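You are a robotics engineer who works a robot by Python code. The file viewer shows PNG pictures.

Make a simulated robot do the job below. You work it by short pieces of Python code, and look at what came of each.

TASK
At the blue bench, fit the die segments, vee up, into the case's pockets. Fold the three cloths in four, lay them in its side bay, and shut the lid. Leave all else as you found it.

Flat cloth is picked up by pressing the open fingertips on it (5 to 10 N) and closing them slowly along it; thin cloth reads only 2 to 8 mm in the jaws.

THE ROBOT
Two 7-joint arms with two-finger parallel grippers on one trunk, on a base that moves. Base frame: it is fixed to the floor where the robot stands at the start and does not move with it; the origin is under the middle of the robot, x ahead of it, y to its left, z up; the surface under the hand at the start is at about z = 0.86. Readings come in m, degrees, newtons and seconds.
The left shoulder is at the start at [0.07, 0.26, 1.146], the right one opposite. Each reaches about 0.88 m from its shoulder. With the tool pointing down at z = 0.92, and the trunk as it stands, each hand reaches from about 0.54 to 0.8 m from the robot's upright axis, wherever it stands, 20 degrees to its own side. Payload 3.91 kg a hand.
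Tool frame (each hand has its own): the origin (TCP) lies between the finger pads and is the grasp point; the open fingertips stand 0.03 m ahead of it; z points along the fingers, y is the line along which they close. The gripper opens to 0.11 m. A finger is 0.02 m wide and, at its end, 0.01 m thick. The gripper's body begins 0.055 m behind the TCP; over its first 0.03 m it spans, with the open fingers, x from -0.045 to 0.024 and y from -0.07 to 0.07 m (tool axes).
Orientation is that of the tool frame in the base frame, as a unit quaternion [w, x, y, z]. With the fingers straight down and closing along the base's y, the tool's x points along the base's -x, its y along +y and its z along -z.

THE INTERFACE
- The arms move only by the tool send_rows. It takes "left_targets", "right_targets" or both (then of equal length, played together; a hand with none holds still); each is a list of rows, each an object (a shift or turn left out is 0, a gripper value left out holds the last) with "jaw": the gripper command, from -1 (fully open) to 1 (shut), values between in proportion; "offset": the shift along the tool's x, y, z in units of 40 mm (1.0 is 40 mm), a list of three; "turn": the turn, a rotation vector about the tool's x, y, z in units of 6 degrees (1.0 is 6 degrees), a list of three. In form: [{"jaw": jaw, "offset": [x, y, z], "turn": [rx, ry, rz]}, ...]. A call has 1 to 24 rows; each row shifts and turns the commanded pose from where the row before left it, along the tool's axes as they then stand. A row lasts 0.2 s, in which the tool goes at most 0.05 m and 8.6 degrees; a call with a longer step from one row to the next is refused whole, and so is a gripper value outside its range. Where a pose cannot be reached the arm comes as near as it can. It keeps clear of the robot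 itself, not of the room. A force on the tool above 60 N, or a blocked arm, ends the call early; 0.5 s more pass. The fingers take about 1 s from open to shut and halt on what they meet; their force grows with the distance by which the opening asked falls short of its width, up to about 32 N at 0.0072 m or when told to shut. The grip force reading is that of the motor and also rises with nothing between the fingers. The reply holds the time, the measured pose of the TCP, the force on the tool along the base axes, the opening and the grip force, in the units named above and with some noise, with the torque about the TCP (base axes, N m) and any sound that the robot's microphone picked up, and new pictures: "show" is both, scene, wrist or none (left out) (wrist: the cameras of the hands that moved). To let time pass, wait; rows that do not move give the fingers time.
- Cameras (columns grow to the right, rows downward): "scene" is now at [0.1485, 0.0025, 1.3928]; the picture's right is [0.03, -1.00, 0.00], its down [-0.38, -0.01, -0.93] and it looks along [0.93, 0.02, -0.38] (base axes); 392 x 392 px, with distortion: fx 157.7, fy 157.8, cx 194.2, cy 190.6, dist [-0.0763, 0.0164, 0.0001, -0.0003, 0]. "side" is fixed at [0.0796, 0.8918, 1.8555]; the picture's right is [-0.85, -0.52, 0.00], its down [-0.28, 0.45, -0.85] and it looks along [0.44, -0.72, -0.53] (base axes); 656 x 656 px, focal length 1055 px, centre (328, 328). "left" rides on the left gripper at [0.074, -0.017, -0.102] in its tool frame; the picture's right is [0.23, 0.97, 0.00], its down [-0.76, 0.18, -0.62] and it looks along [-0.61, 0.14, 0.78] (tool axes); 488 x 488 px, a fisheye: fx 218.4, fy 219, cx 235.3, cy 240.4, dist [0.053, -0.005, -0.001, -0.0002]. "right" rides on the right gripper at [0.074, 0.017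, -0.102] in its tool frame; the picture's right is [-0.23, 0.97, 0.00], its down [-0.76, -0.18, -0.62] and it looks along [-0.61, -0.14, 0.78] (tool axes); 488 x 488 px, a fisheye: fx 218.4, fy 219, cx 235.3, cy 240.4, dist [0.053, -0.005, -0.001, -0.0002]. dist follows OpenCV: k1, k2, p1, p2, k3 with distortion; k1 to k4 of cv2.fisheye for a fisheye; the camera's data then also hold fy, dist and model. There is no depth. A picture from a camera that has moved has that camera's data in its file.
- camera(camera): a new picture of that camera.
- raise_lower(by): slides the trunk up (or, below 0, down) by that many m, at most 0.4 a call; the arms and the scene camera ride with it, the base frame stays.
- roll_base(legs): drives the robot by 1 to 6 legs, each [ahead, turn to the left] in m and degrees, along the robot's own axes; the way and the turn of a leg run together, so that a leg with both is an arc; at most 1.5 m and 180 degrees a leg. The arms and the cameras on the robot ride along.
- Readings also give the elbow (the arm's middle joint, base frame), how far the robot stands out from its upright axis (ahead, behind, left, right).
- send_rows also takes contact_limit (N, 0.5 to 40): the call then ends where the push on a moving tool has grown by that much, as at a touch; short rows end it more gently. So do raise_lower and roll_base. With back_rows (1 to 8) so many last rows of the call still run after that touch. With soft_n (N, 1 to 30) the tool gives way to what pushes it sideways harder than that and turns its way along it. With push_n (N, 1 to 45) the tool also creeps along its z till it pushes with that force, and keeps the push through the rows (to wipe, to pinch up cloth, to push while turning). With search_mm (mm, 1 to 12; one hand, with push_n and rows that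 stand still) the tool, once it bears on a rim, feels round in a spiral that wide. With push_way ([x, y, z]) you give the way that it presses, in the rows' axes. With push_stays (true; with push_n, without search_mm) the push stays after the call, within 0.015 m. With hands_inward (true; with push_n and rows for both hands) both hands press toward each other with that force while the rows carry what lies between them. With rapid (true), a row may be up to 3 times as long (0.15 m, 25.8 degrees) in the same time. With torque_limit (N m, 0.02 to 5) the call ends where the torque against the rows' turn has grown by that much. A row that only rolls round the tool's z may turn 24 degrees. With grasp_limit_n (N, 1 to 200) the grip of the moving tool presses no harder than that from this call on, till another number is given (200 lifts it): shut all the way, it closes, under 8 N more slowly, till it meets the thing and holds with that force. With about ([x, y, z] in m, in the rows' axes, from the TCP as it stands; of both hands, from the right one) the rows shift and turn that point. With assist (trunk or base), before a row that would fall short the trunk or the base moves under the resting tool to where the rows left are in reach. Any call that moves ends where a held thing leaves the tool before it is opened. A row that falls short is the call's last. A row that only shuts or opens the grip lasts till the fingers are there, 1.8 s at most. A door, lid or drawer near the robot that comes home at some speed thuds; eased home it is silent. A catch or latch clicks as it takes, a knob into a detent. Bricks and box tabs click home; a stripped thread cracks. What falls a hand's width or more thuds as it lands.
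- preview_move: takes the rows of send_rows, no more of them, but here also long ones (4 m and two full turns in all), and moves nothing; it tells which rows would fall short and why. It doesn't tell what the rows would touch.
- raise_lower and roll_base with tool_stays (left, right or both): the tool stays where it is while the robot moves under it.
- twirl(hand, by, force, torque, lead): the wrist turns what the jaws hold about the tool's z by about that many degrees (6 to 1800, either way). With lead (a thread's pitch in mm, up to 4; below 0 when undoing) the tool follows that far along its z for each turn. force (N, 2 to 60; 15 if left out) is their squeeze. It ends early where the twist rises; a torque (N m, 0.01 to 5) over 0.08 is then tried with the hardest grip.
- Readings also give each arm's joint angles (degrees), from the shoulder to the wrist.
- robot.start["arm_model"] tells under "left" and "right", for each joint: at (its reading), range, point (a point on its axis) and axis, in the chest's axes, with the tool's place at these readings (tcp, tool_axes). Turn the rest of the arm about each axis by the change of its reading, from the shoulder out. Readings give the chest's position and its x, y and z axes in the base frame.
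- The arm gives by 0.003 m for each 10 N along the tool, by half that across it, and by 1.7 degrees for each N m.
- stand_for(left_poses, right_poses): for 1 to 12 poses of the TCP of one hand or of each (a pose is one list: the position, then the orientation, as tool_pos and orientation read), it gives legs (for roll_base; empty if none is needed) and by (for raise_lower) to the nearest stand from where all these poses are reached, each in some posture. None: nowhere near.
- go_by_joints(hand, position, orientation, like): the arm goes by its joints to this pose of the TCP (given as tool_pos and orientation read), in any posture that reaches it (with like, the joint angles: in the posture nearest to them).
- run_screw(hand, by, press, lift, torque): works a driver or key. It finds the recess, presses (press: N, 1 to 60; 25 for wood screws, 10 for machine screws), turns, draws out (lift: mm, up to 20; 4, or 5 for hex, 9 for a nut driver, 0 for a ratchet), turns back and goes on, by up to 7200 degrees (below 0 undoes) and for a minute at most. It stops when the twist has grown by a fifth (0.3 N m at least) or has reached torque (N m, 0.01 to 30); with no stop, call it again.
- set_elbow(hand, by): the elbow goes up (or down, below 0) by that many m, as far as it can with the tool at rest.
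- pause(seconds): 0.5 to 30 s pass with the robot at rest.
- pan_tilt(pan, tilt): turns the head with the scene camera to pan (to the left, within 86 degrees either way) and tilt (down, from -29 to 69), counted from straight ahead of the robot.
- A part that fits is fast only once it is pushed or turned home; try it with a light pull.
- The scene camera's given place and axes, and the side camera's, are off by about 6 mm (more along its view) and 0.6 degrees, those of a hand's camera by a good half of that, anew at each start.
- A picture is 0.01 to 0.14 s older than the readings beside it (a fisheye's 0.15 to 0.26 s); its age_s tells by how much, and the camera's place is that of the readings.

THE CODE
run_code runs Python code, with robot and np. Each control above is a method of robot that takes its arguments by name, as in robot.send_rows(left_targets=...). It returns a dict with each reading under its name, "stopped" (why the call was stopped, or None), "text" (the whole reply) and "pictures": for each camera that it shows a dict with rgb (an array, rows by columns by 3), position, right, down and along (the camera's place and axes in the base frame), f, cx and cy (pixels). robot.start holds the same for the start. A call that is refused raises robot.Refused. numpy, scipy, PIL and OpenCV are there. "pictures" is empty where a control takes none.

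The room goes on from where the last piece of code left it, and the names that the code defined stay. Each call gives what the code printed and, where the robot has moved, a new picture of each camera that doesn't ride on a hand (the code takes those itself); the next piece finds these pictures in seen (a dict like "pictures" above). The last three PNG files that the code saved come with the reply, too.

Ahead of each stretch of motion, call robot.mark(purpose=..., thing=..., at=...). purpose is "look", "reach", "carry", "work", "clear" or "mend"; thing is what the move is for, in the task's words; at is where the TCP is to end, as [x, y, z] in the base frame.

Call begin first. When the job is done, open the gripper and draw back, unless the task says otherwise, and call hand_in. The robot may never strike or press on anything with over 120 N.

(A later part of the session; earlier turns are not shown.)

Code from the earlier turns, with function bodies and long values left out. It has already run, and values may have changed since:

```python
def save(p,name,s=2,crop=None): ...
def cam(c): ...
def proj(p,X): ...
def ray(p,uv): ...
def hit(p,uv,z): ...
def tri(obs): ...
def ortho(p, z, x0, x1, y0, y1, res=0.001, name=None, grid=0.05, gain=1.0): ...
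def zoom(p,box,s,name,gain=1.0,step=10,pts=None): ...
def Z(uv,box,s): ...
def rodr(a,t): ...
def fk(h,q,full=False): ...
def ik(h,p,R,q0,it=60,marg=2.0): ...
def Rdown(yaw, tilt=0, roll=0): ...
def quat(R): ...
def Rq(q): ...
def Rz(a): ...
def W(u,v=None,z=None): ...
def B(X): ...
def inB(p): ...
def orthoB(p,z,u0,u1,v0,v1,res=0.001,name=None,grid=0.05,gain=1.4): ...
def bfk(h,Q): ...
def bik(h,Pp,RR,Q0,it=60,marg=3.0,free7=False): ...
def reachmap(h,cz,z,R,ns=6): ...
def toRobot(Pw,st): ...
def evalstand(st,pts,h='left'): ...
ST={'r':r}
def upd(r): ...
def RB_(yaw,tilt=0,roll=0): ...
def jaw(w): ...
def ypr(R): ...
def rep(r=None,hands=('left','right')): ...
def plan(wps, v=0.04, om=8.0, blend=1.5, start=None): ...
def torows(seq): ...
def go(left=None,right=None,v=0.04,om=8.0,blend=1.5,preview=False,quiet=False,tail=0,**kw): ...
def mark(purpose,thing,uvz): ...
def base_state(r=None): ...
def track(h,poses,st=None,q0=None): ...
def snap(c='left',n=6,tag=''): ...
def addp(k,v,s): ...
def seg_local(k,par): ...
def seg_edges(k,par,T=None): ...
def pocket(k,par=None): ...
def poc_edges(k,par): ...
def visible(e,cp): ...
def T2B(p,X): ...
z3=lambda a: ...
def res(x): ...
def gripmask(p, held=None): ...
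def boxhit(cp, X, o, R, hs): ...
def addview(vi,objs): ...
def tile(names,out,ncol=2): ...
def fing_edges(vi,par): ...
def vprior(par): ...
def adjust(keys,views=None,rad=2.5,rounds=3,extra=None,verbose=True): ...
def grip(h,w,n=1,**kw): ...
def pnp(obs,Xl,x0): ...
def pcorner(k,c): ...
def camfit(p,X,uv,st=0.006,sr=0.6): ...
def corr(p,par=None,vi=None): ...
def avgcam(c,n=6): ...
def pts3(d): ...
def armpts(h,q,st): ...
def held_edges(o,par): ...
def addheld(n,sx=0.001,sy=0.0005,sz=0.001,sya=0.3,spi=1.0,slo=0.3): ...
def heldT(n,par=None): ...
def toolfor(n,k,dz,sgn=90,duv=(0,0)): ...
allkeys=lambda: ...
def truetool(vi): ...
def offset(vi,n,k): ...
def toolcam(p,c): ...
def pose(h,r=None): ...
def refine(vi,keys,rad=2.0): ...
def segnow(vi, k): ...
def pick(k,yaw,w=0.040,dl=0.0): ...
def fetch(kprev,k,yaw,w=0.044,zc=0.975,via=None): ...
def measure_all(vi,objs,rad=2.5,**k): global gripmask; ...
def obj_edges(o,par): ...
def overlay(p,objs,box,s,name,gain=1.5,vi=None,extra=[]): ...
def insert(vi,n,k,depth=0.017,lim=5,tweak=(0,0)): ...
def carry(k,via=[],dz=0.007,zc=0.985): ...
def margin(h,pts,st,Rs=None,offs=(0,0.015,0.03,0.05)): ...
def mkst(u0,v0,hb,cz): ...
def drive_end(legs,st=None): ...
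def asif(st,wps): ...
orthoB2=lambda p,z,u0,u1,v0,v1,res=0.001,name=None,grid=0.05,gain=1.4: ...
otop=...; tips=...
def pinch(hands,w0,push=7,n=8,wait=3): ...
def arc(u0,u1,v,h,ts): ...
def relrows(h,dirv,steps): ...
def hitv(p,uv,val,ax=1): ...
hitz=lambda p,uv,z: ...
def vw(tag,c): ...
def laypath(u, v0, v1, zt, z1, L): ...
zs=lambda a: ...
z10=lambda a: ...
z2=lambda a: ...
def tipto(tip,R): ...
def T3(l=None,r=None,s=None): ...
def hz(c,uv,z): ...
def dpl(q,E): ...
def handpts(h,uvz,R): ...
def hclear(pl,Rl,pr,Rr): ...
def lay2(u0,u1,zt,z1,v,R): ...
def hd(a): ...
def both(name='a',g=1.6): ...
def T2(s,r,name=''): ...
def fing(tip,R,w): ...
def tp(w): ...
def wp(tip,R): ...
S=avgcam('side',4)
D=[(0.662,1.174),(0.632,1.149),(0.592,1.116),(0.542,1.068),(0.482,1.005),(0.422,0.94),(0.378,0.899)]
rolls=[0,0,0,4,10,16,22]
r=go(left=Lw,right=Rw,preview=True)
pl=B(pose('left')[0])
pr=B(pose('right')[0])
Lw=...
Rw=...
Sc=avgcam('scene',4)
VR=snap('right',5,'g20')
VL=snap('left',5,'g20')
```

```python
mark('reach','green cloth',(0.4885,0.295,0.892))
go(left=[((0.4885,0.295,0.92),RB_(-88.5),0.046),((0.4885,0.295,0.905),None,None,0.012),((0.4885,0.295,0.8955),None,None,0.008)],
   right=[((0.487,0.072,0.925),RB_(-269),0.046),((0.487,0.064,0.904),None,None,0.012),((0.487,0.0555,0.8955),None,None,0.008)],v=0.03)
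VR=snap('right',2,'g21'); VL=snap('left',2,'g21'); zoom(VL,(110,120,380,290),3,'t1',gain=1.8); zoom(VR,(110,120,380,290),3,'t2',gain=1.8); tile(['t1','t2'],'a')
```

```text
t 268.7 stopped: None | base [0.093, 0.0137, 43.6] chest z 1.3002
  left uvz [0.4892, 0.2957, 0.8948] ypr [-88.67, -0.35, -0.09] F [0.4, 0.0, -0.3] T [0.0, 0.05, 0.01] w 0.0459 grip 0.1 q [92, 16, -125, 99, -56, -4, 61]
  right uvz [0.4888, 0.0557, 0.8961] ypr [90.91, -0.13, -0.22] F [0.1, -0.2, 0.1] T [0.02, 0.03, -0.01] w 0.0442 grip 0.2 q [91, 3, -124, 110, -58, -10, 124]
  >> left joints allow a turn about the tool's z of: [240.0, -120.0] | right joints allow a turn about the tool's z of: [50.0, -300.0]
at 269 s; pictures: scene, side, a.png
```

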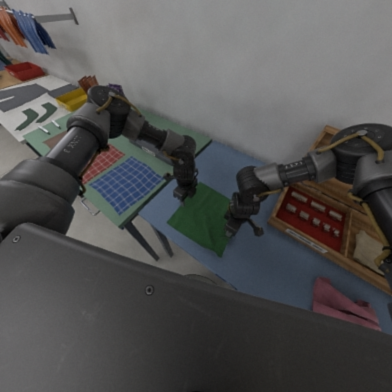

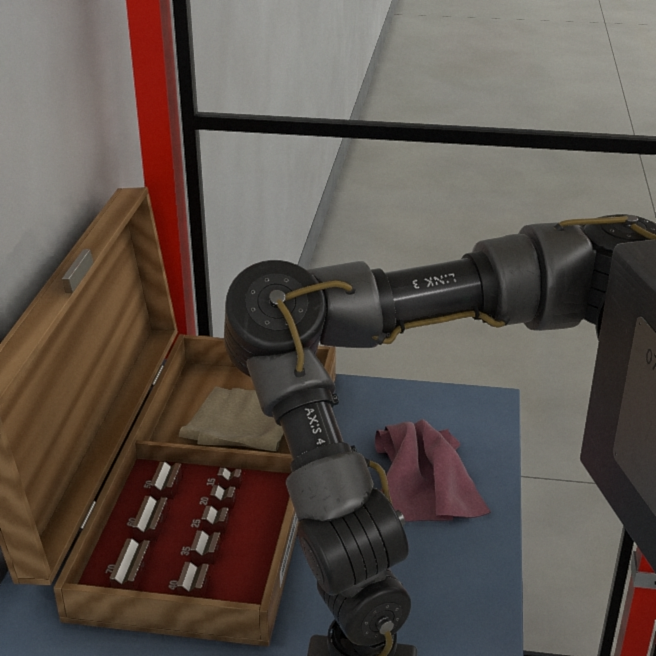

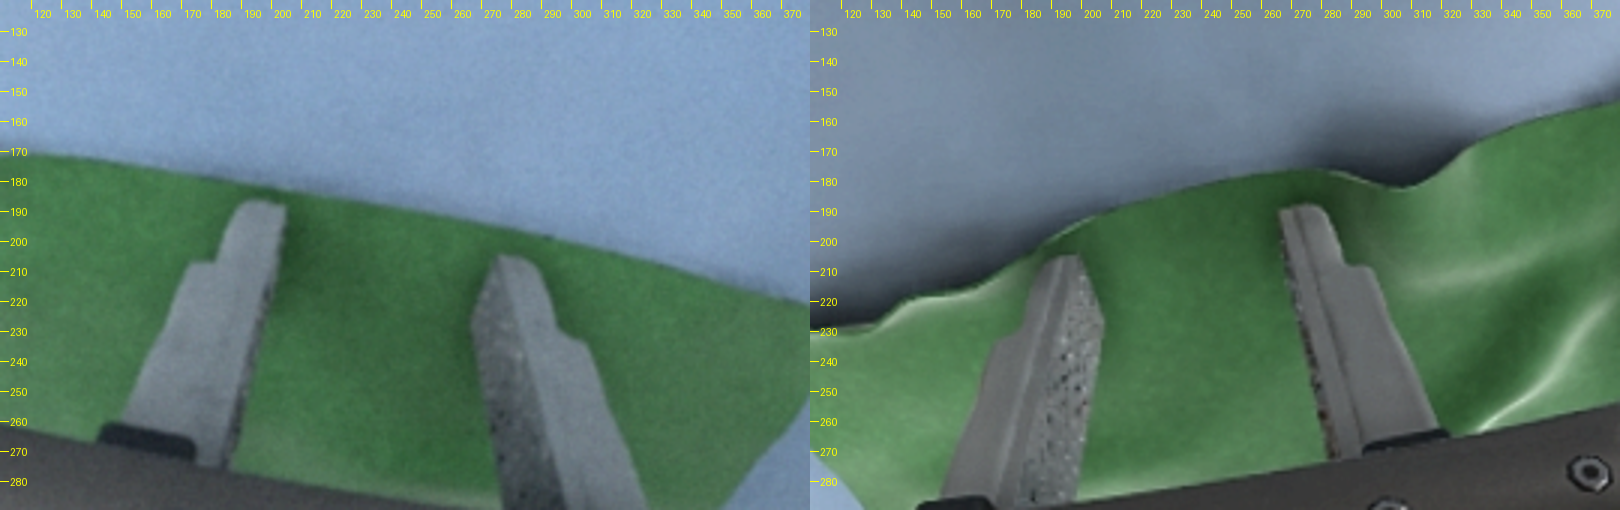

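```python
r=pinch(['left','right'],0.045,push=7,n=8,wait=2)
wl,wr=r['left_gripper_width'],r['right_gripper_width']
if 0.0015<wl<0.012 and 0.0015<wr<0.012:
    mark('work','green cloth',(0.43,0.296,1.035))
    go(left=[((0.488,0.296,0.95),RB_(-89.5),None,0.02),((0.475,0.296,1.02),RB_(-90)),((0.43,0.296,1.035),None)],right=[((0.488,0.055,0.95),RB_(-269.5),None,0.02),((0.475,0.054,1.02),RB_(-270)),((0.43,0.054,1.035),None)],v=0.025)
    for i in range(2): robot.camera(camera='left')
Sc=avgcam('scene',4); VR=snap('right',3,'g22'); VL=snap('left',3,'g22')
both(); zoom(Sc,(160,165,270,275),9,'c',gain=2.0)
```

```text
t 271.6 stopped: None | base [0.093, 0.0137, 43.6] chest z 1.3002
  left uvz [0.4887, 0.2948, 0.8917] ypr [-88.51, -0.38, 0.16] F [-0.9, 0.3, 6.7] T [0.02, 0.04, 0.0] w 0.0024 grip 32.1 q [91, 16, -125, 99, -56, -4, 62]
  right uvz [0.488, 0.0559, 0.8914] ypr [90.76, -0.0, -0.41] F [1.1, -0.4, 6.8] T [0.03, 0.03, -0.01] w 0.0024 grip 32.0 q [90, 3, -124, 109, -58, -10, 124]
  >> left joints allow a turn about the tool's z of: [240.0, -120.0] | right joints allow a turn about the tool's z of: [50.0, -300.0]
t 274.2 stopped: None | base [0.093, 0.0137, 43.6] chest z 1.2998
  left uvz [0.4317, 0.2975, 1.0325] ypr [-89.91, 0.13, -0.19] F [0.3, 0.3, -0.1] T [-0.04, 0.05, 0.0] w 0.0022 grip 31.4 q [108, 24, -118, 123, -65, 4, 74]
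  right uvz [0.4327, 0.0536, 1.0329] ypr [90.18, 0.16, 0.38] F [0.3, -0.2, 0.0] T [0.04, 0.04, -0.01] w 0.0024 grip 32.6 q [107, 2, -110, 129, -64, 2, 145]
  >> left joints allow a turn about the tool's z of: [250.0, -100.0] | right joints allow a turn about the tool's z of: [20.0, -310.0]
at 276 s; pictures: scene, side, a.png, c.png
```

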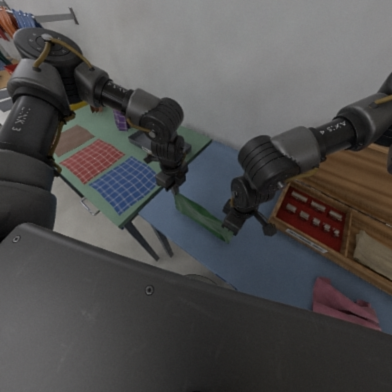

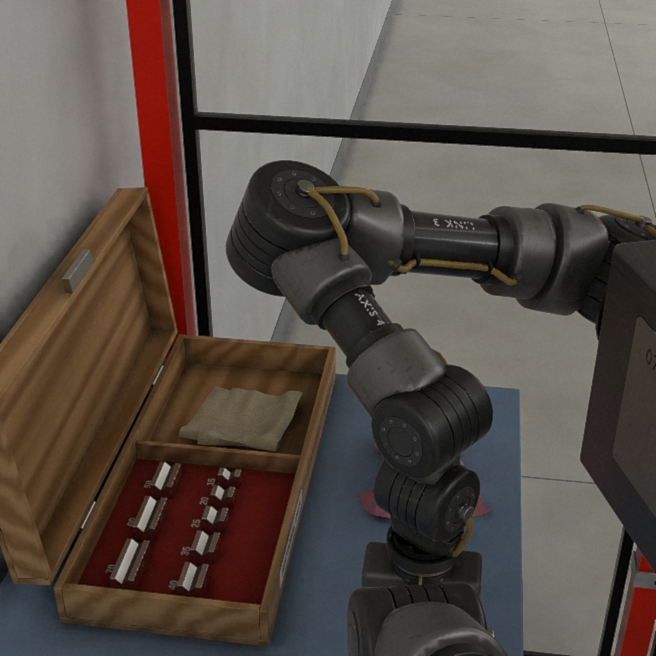

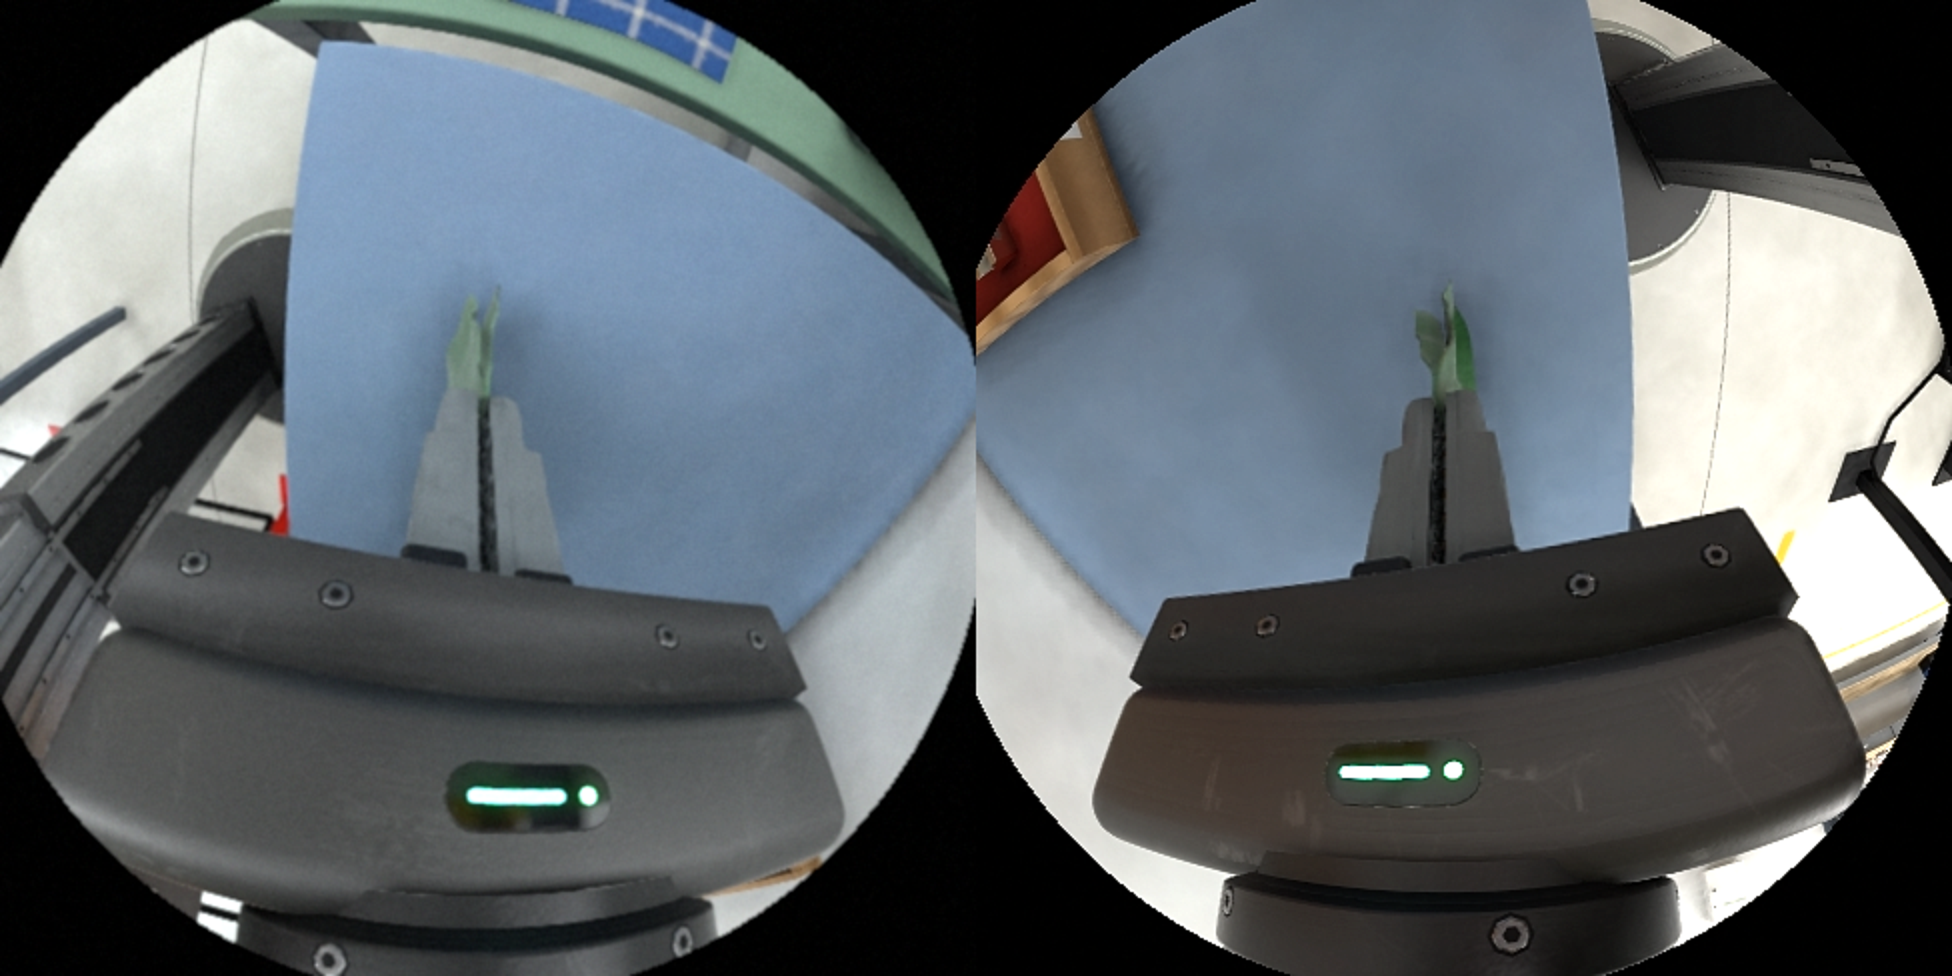

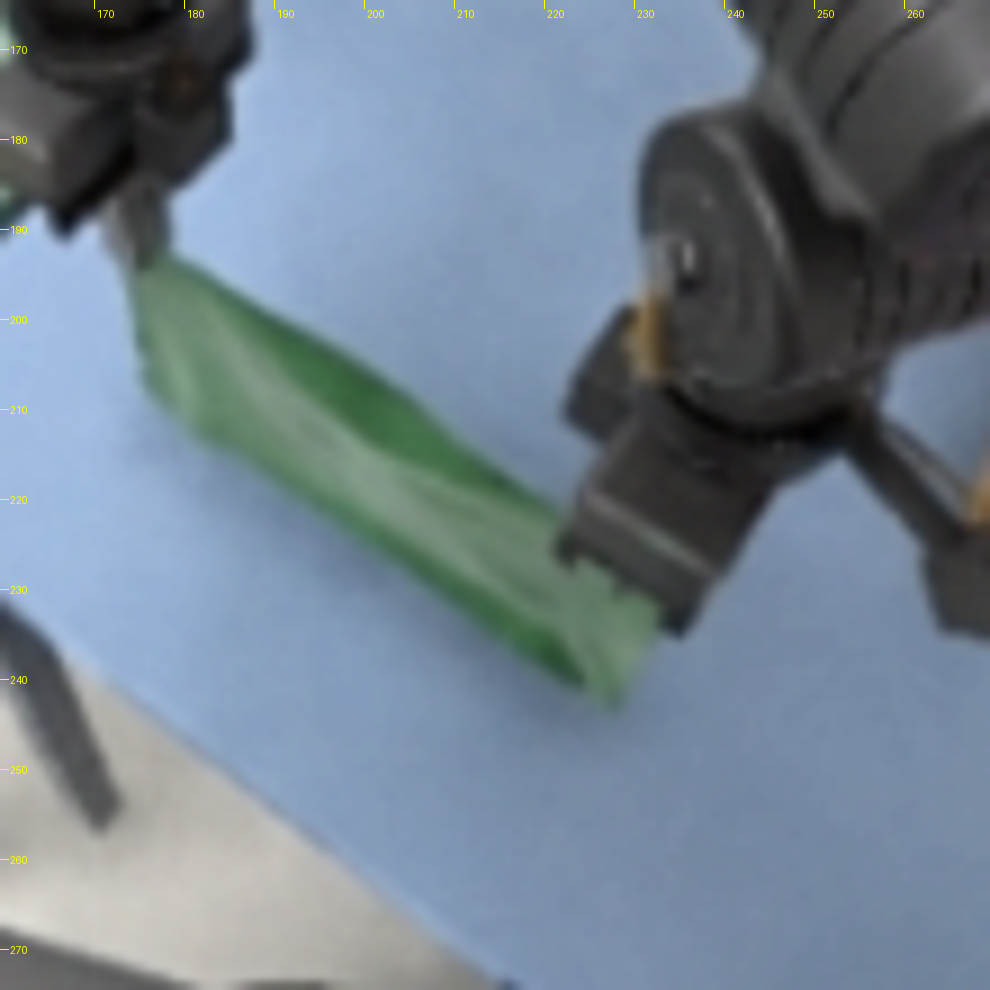

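```python
D=[(0.437,1.019),(0.459,1.005),(0.484,0.987),(0.511,0.962),(0.538,0.934),(0.558,0.911),(0.567,0.901)]
rolls=[0,0,3,7,12,16,18]
Lw=[(tipto((u,0.296,z-0.03),RB_(-90,0,-a)),RB_(-90,0,-a),None,0.018) for (u,z),a in zip(D,rolls)]
Rw=[(tipto((u,0.054,z-0.03),RB_(-270,0,a)),RB_(-270,0,a),None,0.018) for (u,z),a in zip(D,rolls)]
r=go(left=Lw,right=Rw,preview=True)
if 'every row' in r['text']:
    mark('work','green cloth',Lw[-1][0])
    go(left=Lw,right=Rw)
    Sc=avgcam('scene',4); VR=snap('right',4,'g23'); VL=snap('left',4,'g23')
    both(); zoom(Sc,(160,165,270,275),9,'c',gain=2.0)
```

```text
13 rows; every row is in reach
t 279.3 stopped: None | base [0.093, 0.0137, 43.6] chest z 1.3007
  left uvz [0.5776, 0.2952, 0.8995] ypr [-90.21, -0.46, -17.9] F [0.6, -0.2, -0.5] T [0.0, 0.05, -0.01] w 0.0022 grip 31.9 q [87, -7, -136, 47, -69, 38, 34]
  right uvz [0.5782, 0.0532, 0.9005] ypr [89.57, 0.24, 17.77] F [0.0, -0.4, -0.2] T [0.06, -0.01, -0.02] w 0.0024 grip 32.3 q [90, 10, -124, 85, -54, 21, 98]
  >> left joints allow a turn about the tool's z of: [220.0, -150.0] | right joints allow a turn about the tool's z of: [80.0, -280.0]
at 279 s; pictures: scene, side, a.png, c.png
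```

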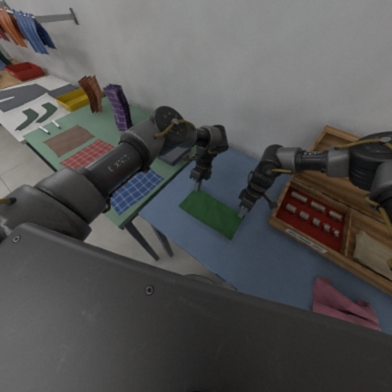

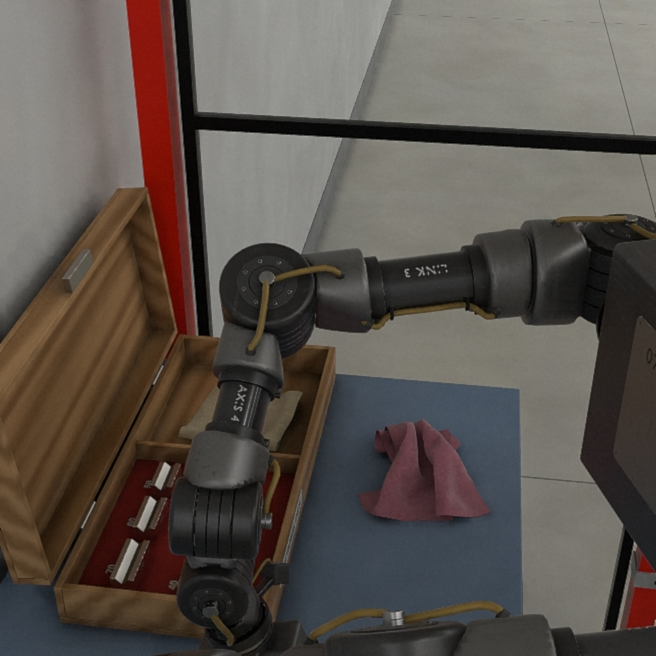

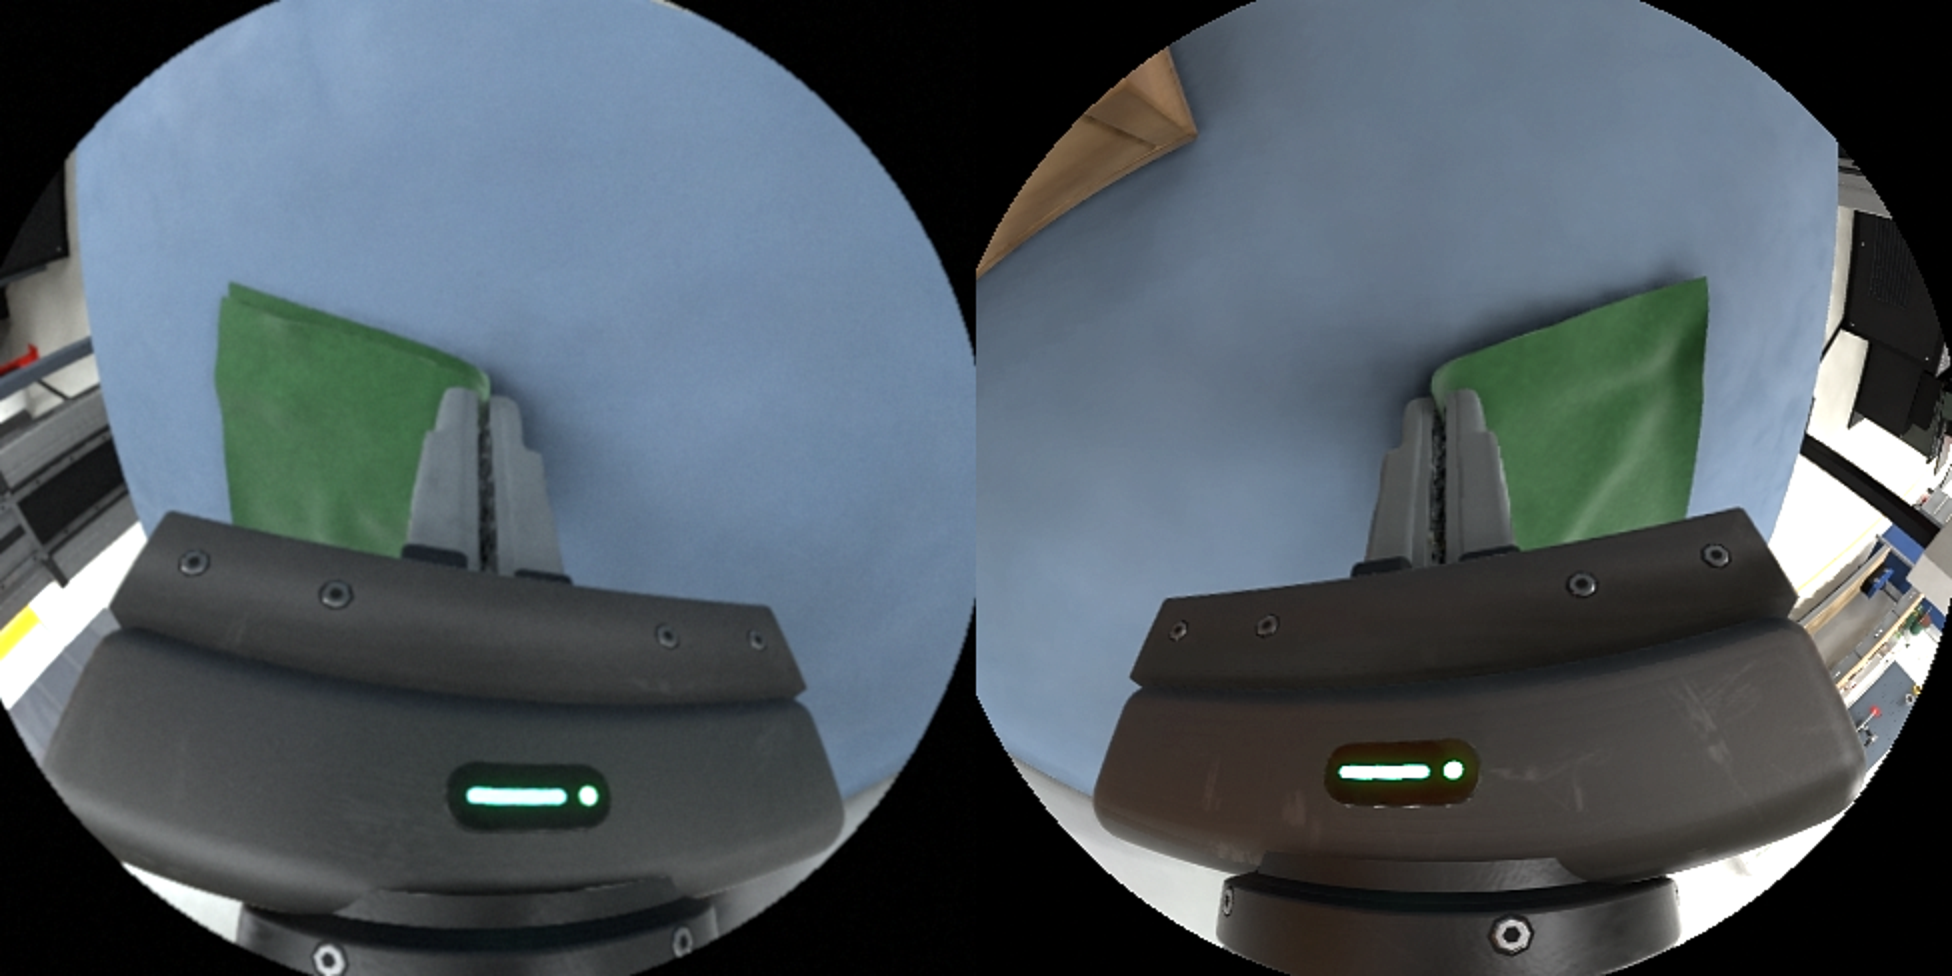

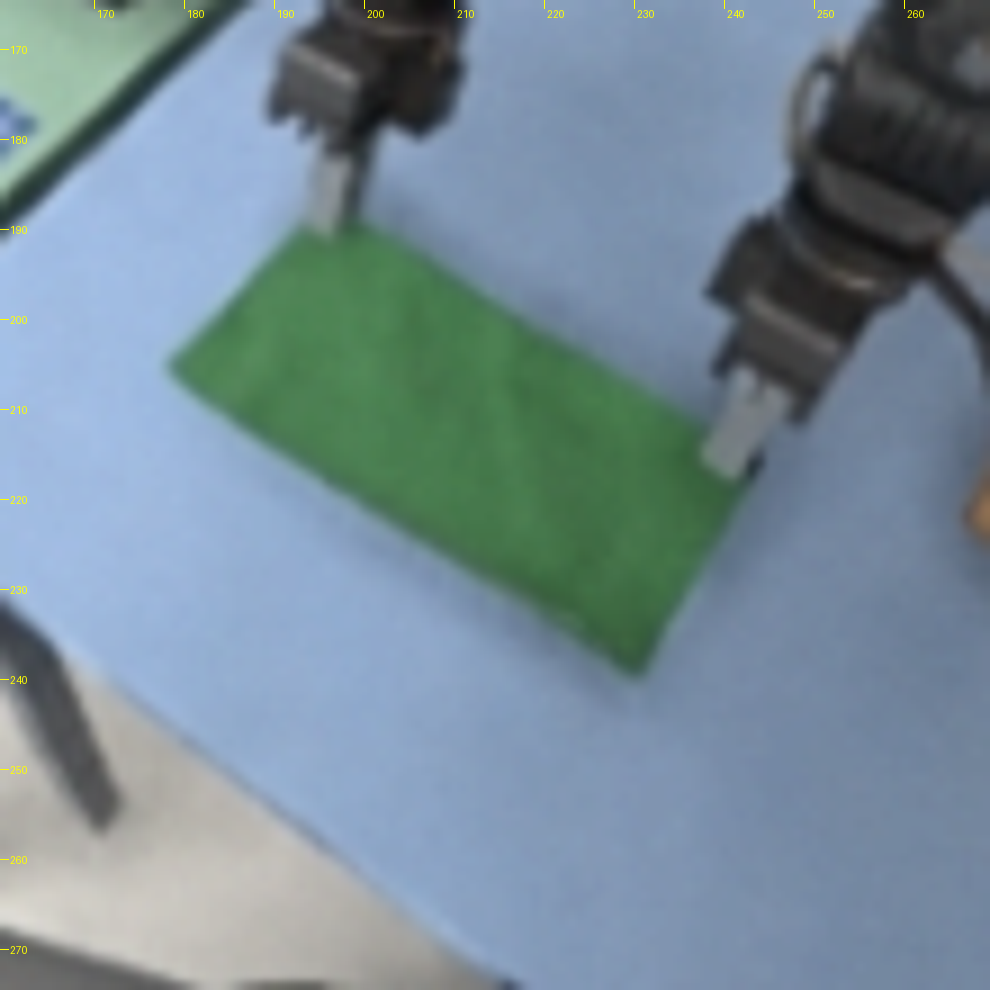

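```python
pl=B(pose('left')[0]); pr=B(pose('right')[0])
mark('reach','green cloth',(0.51,0.175,0.894))
Lw=[(pl+[0.002,0,0.003],None,0.024,0.0012),(pl+[0.012,0,0.012],None,0.03,0.007),(pl+[0.02,0.002,0.045],RB_(-90,0,-12),None,0.018),((0.56,0.335,1.01),RB_(-100)),((0.50,0.37,1.06),RB_(-110),0.04)]
Rw=[(pr+[0.002,0,0.003],None,0.024,0.0012),(pr+[0.012,0,0.012],None,0.03,0.007),(pr+[0.02,0,0.045],RB_(-268,0,12),None,0.018),((0.56,0.11,0.985),RB_(-225),0.052),((0.512,0.172,0.975),RB_(-180))]
r=go(left=Lw,right=Rw,v=0.035,preview=True)
if 'every row' in r['text']:
    go(left=Lw,right=Rw,v=0.035)
    Sc=avgcam('scene',4); VR=snap('right',5,'g24'); VL=snap('left',5,'g24')
    both(); otop(VL,0.864,(0.51,0.175),0.16,'t1',res=0.0004,gain=1.8,polys=tips(VR)); otop(VR,0.864,(0.51,0.175),0.16,'t2',res=0.0004,gain=1.8,polys=tips(VR)); tile(['t1','t2'],'b')
```

```text
20 rows; every row is in reach
t 284.2 stopped: None | base [0.093, 0.0137, 43.6] chest z 1.3012
  left uvz [0.4996, 0.371, 1.0594] ypr [-109.75, -0.16, 0.0] F [0.4, 0.2, -0.4] T [-0.02, 0.05, -0.01] w 0.0403 grip 0.2 q [110, 27, -119, 104, -67, 13, 34]
  right uvz [0.5128, 0.1737, 0.9763] ypr [-179.9, 0.07, 0.34] F [0.3, -0.4, 0.4] T [0.07, 0.04, -0.02] w 0.0524 grip 0.2 q [103, -11, -123, 91, -55, 12, 33]
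  >> left joints allow a turn about the tool's z of: [210.0, -140.0] | right joints allow a turn about the tool's z of: [150.0, -150.0]
at 284 s; pictures: scene, side, a.png, b.png
```

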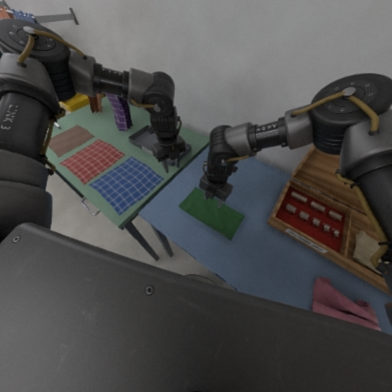

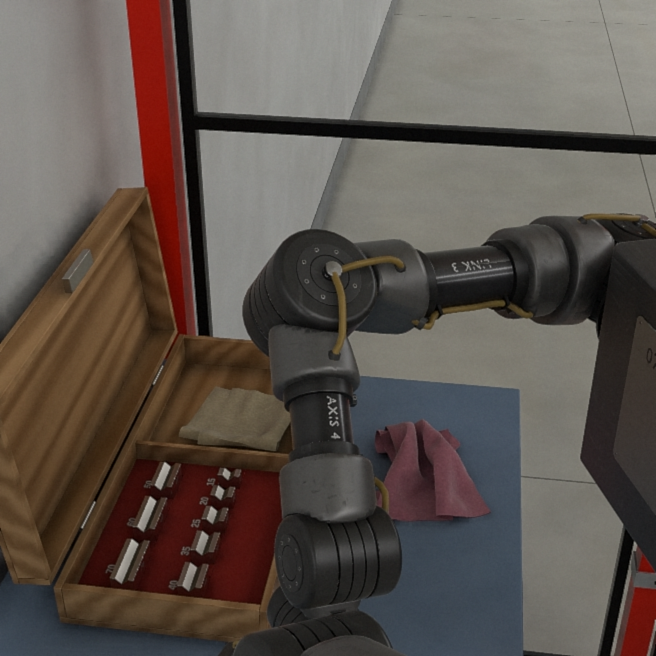

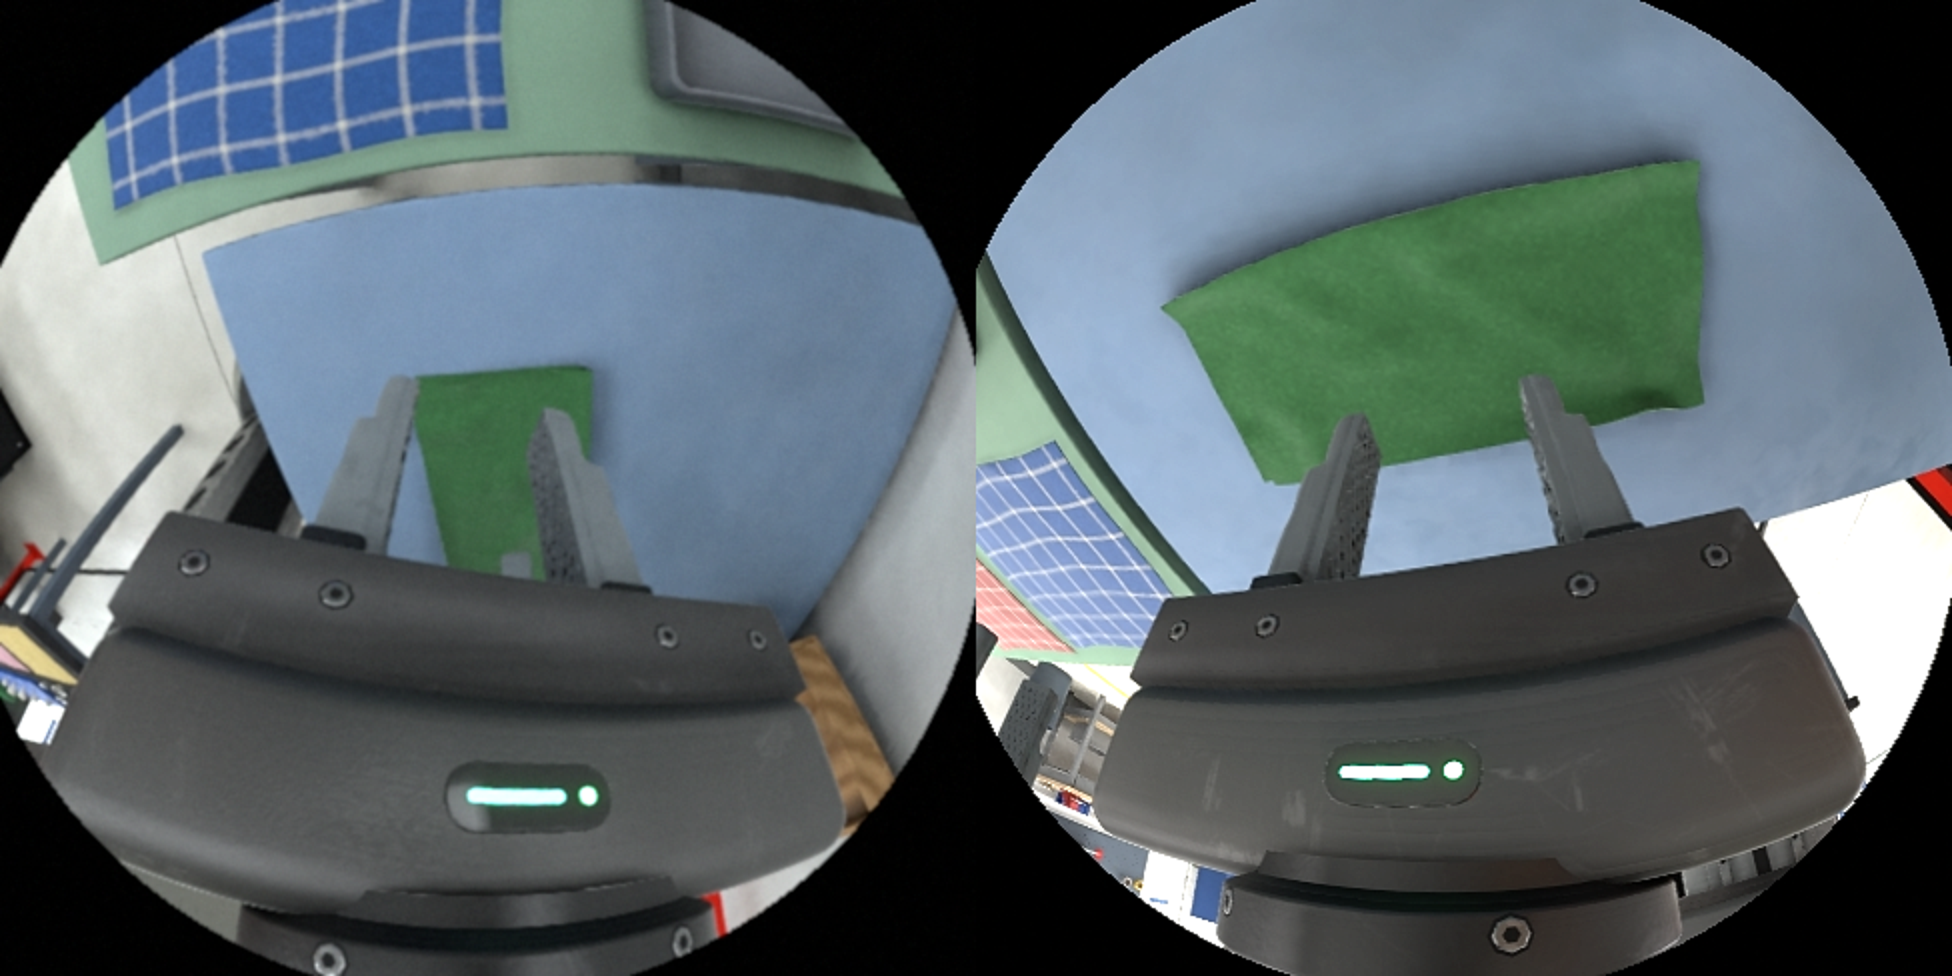

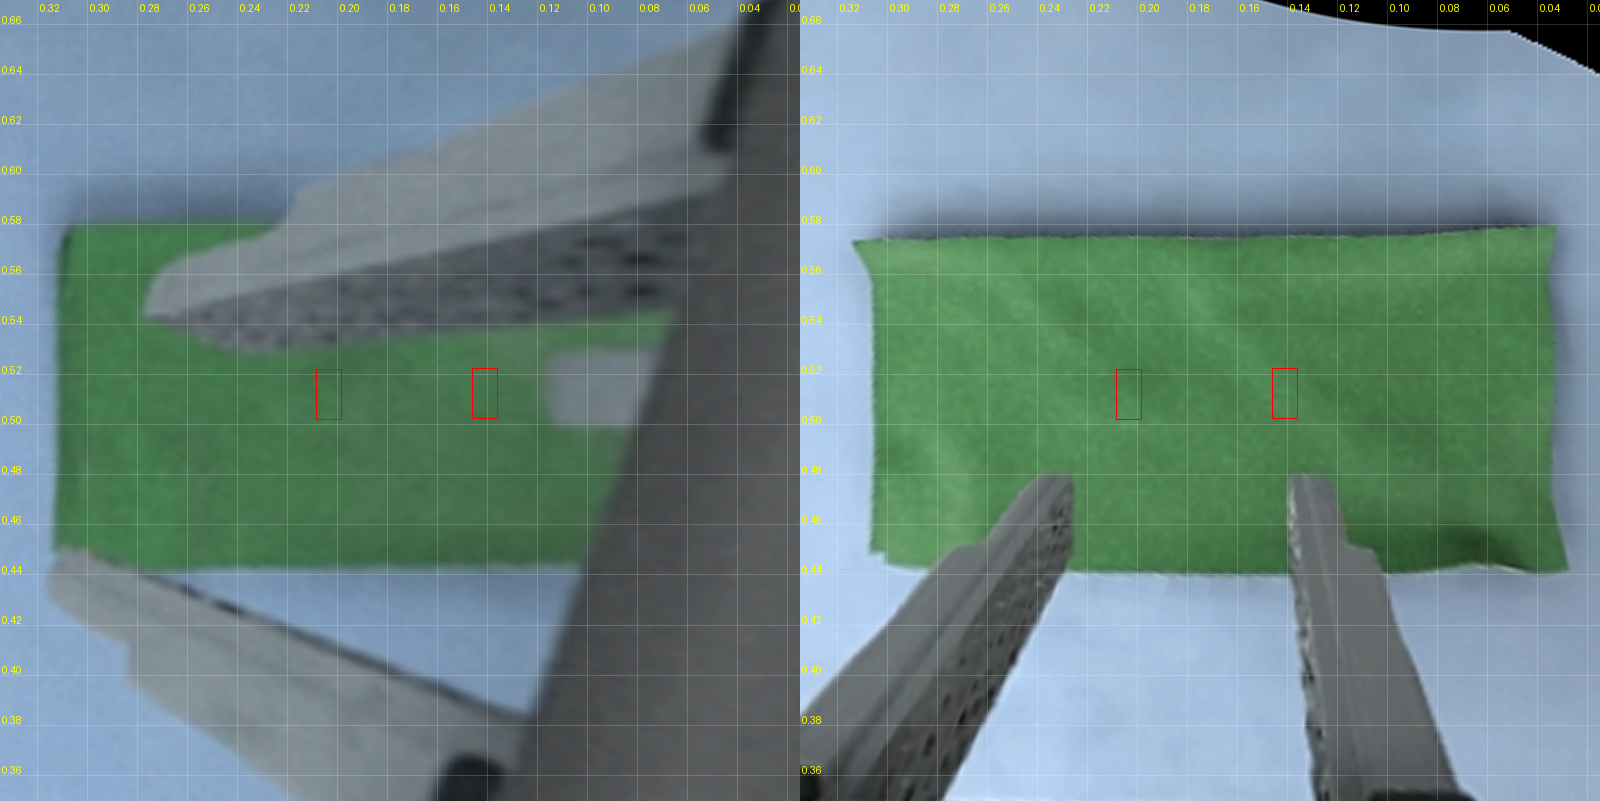

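```python
Rb=RB_(-180)
carry=[((0.51,0.171,0.95),Rb,None,0.02),((0.515,0.15,1.07),Rb,None,0.03),((0.60,-0.08,1.105),Rb),((0.70,-0.30,1.105),Rb),((0.735,-0.395,1.085),Rb,None,0.025)]
lay=[((0.735,-0.40,1.04),Rb),((0.735,-0.43,1.022),Rb),((0.735,-0.48,0.99),Rb),((0.735,-0.53,0.95),Rb),((0.735,-0.548,0.928),Rb),((0.735,-0.57,0.96),Rb)]
r=go(right=[((0.51,0.1715,0.897),Rb)]+carry+lay,preview=True)
st=base_state()
for q,e in track('right',[(W(w[0]),w[1]) for w in carry+lay])[-7:]:
    a=armpts('right',q,st); print(q.round(0),{k:v.round(2) for k,v in a.items()})
if 'every row' in r['text']:
    mark('reach','green cloth',(0.51,0.1715,0.893))
    go(right=[((0.51,0.1712,0.915),Rb,0.052),((0.51,0.1712,0.898),None,None,0.01)],v=0.03)
    r=pinch(['right'],0.052,push=7,n=9,wait=2)
    VR=snap('right',3,'g25'); zoom(VR,(60,60,420,300),4,'a',gain=1.7)
```

```text
34 rows; every row is in reach
[ 130.   62. -144.   89.  -73.   18.  -48.] {'elbow': array([ 0.52, -0.49,  1.4 ]), 'j5': array([ 0.72, -0.38,  1.35]), 'wrist': array([ 0.73, -0.4 ,  1.28]), 'cam': array([ 0.81, -0.41,  1.19])}
[ 124.   63. -144.   88.  -67.   15.  -48.] {'elbow': array([ 0.53, -0.49,  1.38]), 'j5': array([ 0.72, -0.39,  1.3 ]), 'wrist': array([ 0.73, -0.4 ,  1.23]), 'cam': array([ 0.81, -0.42,  1.14])}
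[ 121.   66. -144.   85.  -66.   14.  -53.] {'elbow': array([ 0.52, -0.5 ,  1.37]), 'j5': array([ 0.72, -0.41,  1.29]), 'wrist': array([ 0.73, -0.43,  1.21]), 'cam': array([ 0.81, -0.45,  1.12])}
[ 116.   69. -144.   77.  -63.   15.  -61.] {'elbow': array([ 0.52, -0.51,  1.35]), 'j5': array([ 0.73, -0.46,  1.25]), 'wrist': array([ 0.73, -0.48,  1.18]), 'cam': array([ 0.81, -0.5 ,  1.09])}
[ 107.   69. -144.   67.  -57.   20.  -68.] {'elbow': array([ 0.52, -0.51,  1.32]), 'j5': array([ 0.73, -0.51,  1.21]), 'wrist': array([ 0.73, -0.53,  1.14]), 'cam': array([ 0.81, -0.55,  1.05])}
[ 102.   68. -144.   62.  -52.   23.  -69.] {'elbow': array([ 0.52, -0.51,  1.31]), 'j5': array([ 0.72, -0.52,  1.19]), 'wrist': array([ 0.73, -0.55,  1.12]), 'cam': array([ 0.81, -0.57,  1.03])}
[ 107.   70. -144.   59.  -58.   24.  -75.] {'elbow': array([ 0.52, -0.51,  1.32]), 'j5': array([ 0.73, -0.54,  1.22]), 'wrist': array([ 0.73, -0.57,  1.15]), 'cam': array([ 0.81, -0.59,  1.06])}
t 285.8 stopped: None | base [0.093, 0.0137, 43.6] chest z 1.3009
  right uvz [0.5109, 0.1728, 0.8984] ypr [179.98, -0.09, -0.45] F [0.0, -0.4, 0.3] T [0.07, 0.01, -0.01] w 0.0524 grip 0.0 q [90, -10, -122, 84, -58, 3, 27]
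  >> right joints allow a turn about the tool's z of: [150.0, -210.0]
t 293.6 stopped: None | base [0.093, 0.0137, 43.6] chest z 1.301
  right uvz [0.5105, 0.1736, 0.8917] ypr [179.76, -0.09, -0.45] F [-0.8, -2.0, 9.7] T [0.02, 0.01, -0.01] w 0.0052 grip 5.1 q [90, -10, -122, 83, -58, 3, 26]
  >> right joints allow a turn about the tool's z of: [160.0, -210.0]
at 294 s; pictures: scene, side, a.png
```

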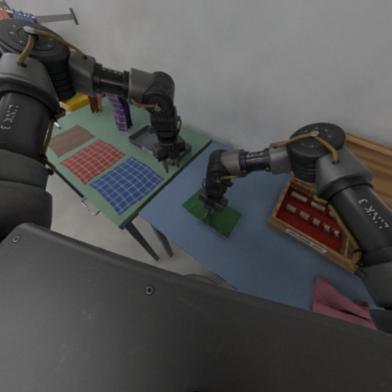

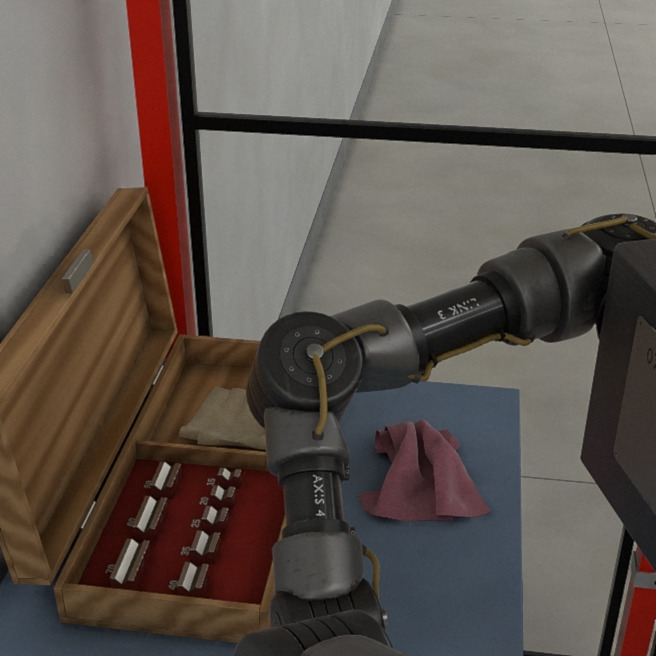

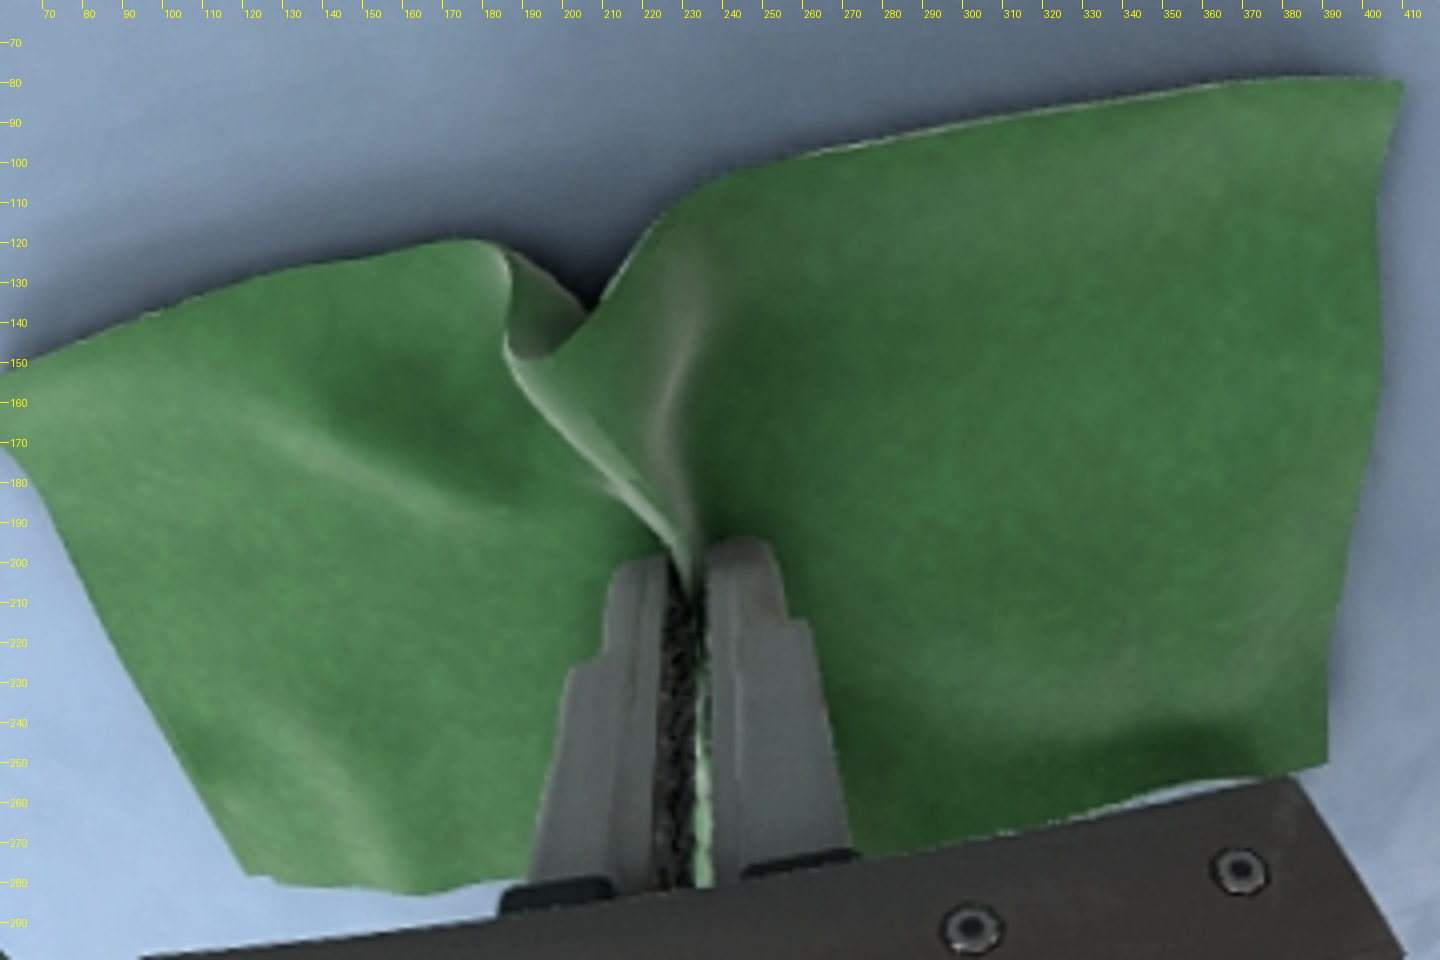

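```python
mark('carry','green cloth',(0.735,-0.548,0.928))
go(right=[((0.51,0.173,0.905),Rb,0.0,0.007)]+carry[:2],v=0.03)
r=ST['r']
if r['right_gripper_width']>0.003 and not r['stopped']:
    go(right=carry[2:],v=0.035)
    for i in range(2): robot.camera(camera='left')
S=avgcam('side',4); Sc=avgcam('scene',3); VR=snap('right',4,'g26')
zoom(VR,(40,40,440,300),3,'a',gain=1.7); zoom(S,(130,280,360,500),5,'b',gain=2.0); zoom(Sc,(270,130,392,290),6,'c',gain=2.0)
```

```text
t 296.0 stopped: None | base [0.093, 0.0137, 43.6] chest z 1.3017
  right uvz [0.5154, 0.1493, 1.0677] ypr [179.76, -0.04, -0.22] F [0.3, 0.1, -0.3] T [-0.03, 0.03, -0.01] w 0.0027 grip 32.3 q [109, -2, -110, 100, -67, 15, 33]
  >> right joints allow a turn about the tool's z of: [140.0, -220.0]
at 298 s; pictures: scene, side, a.png, b.png, c.png
```

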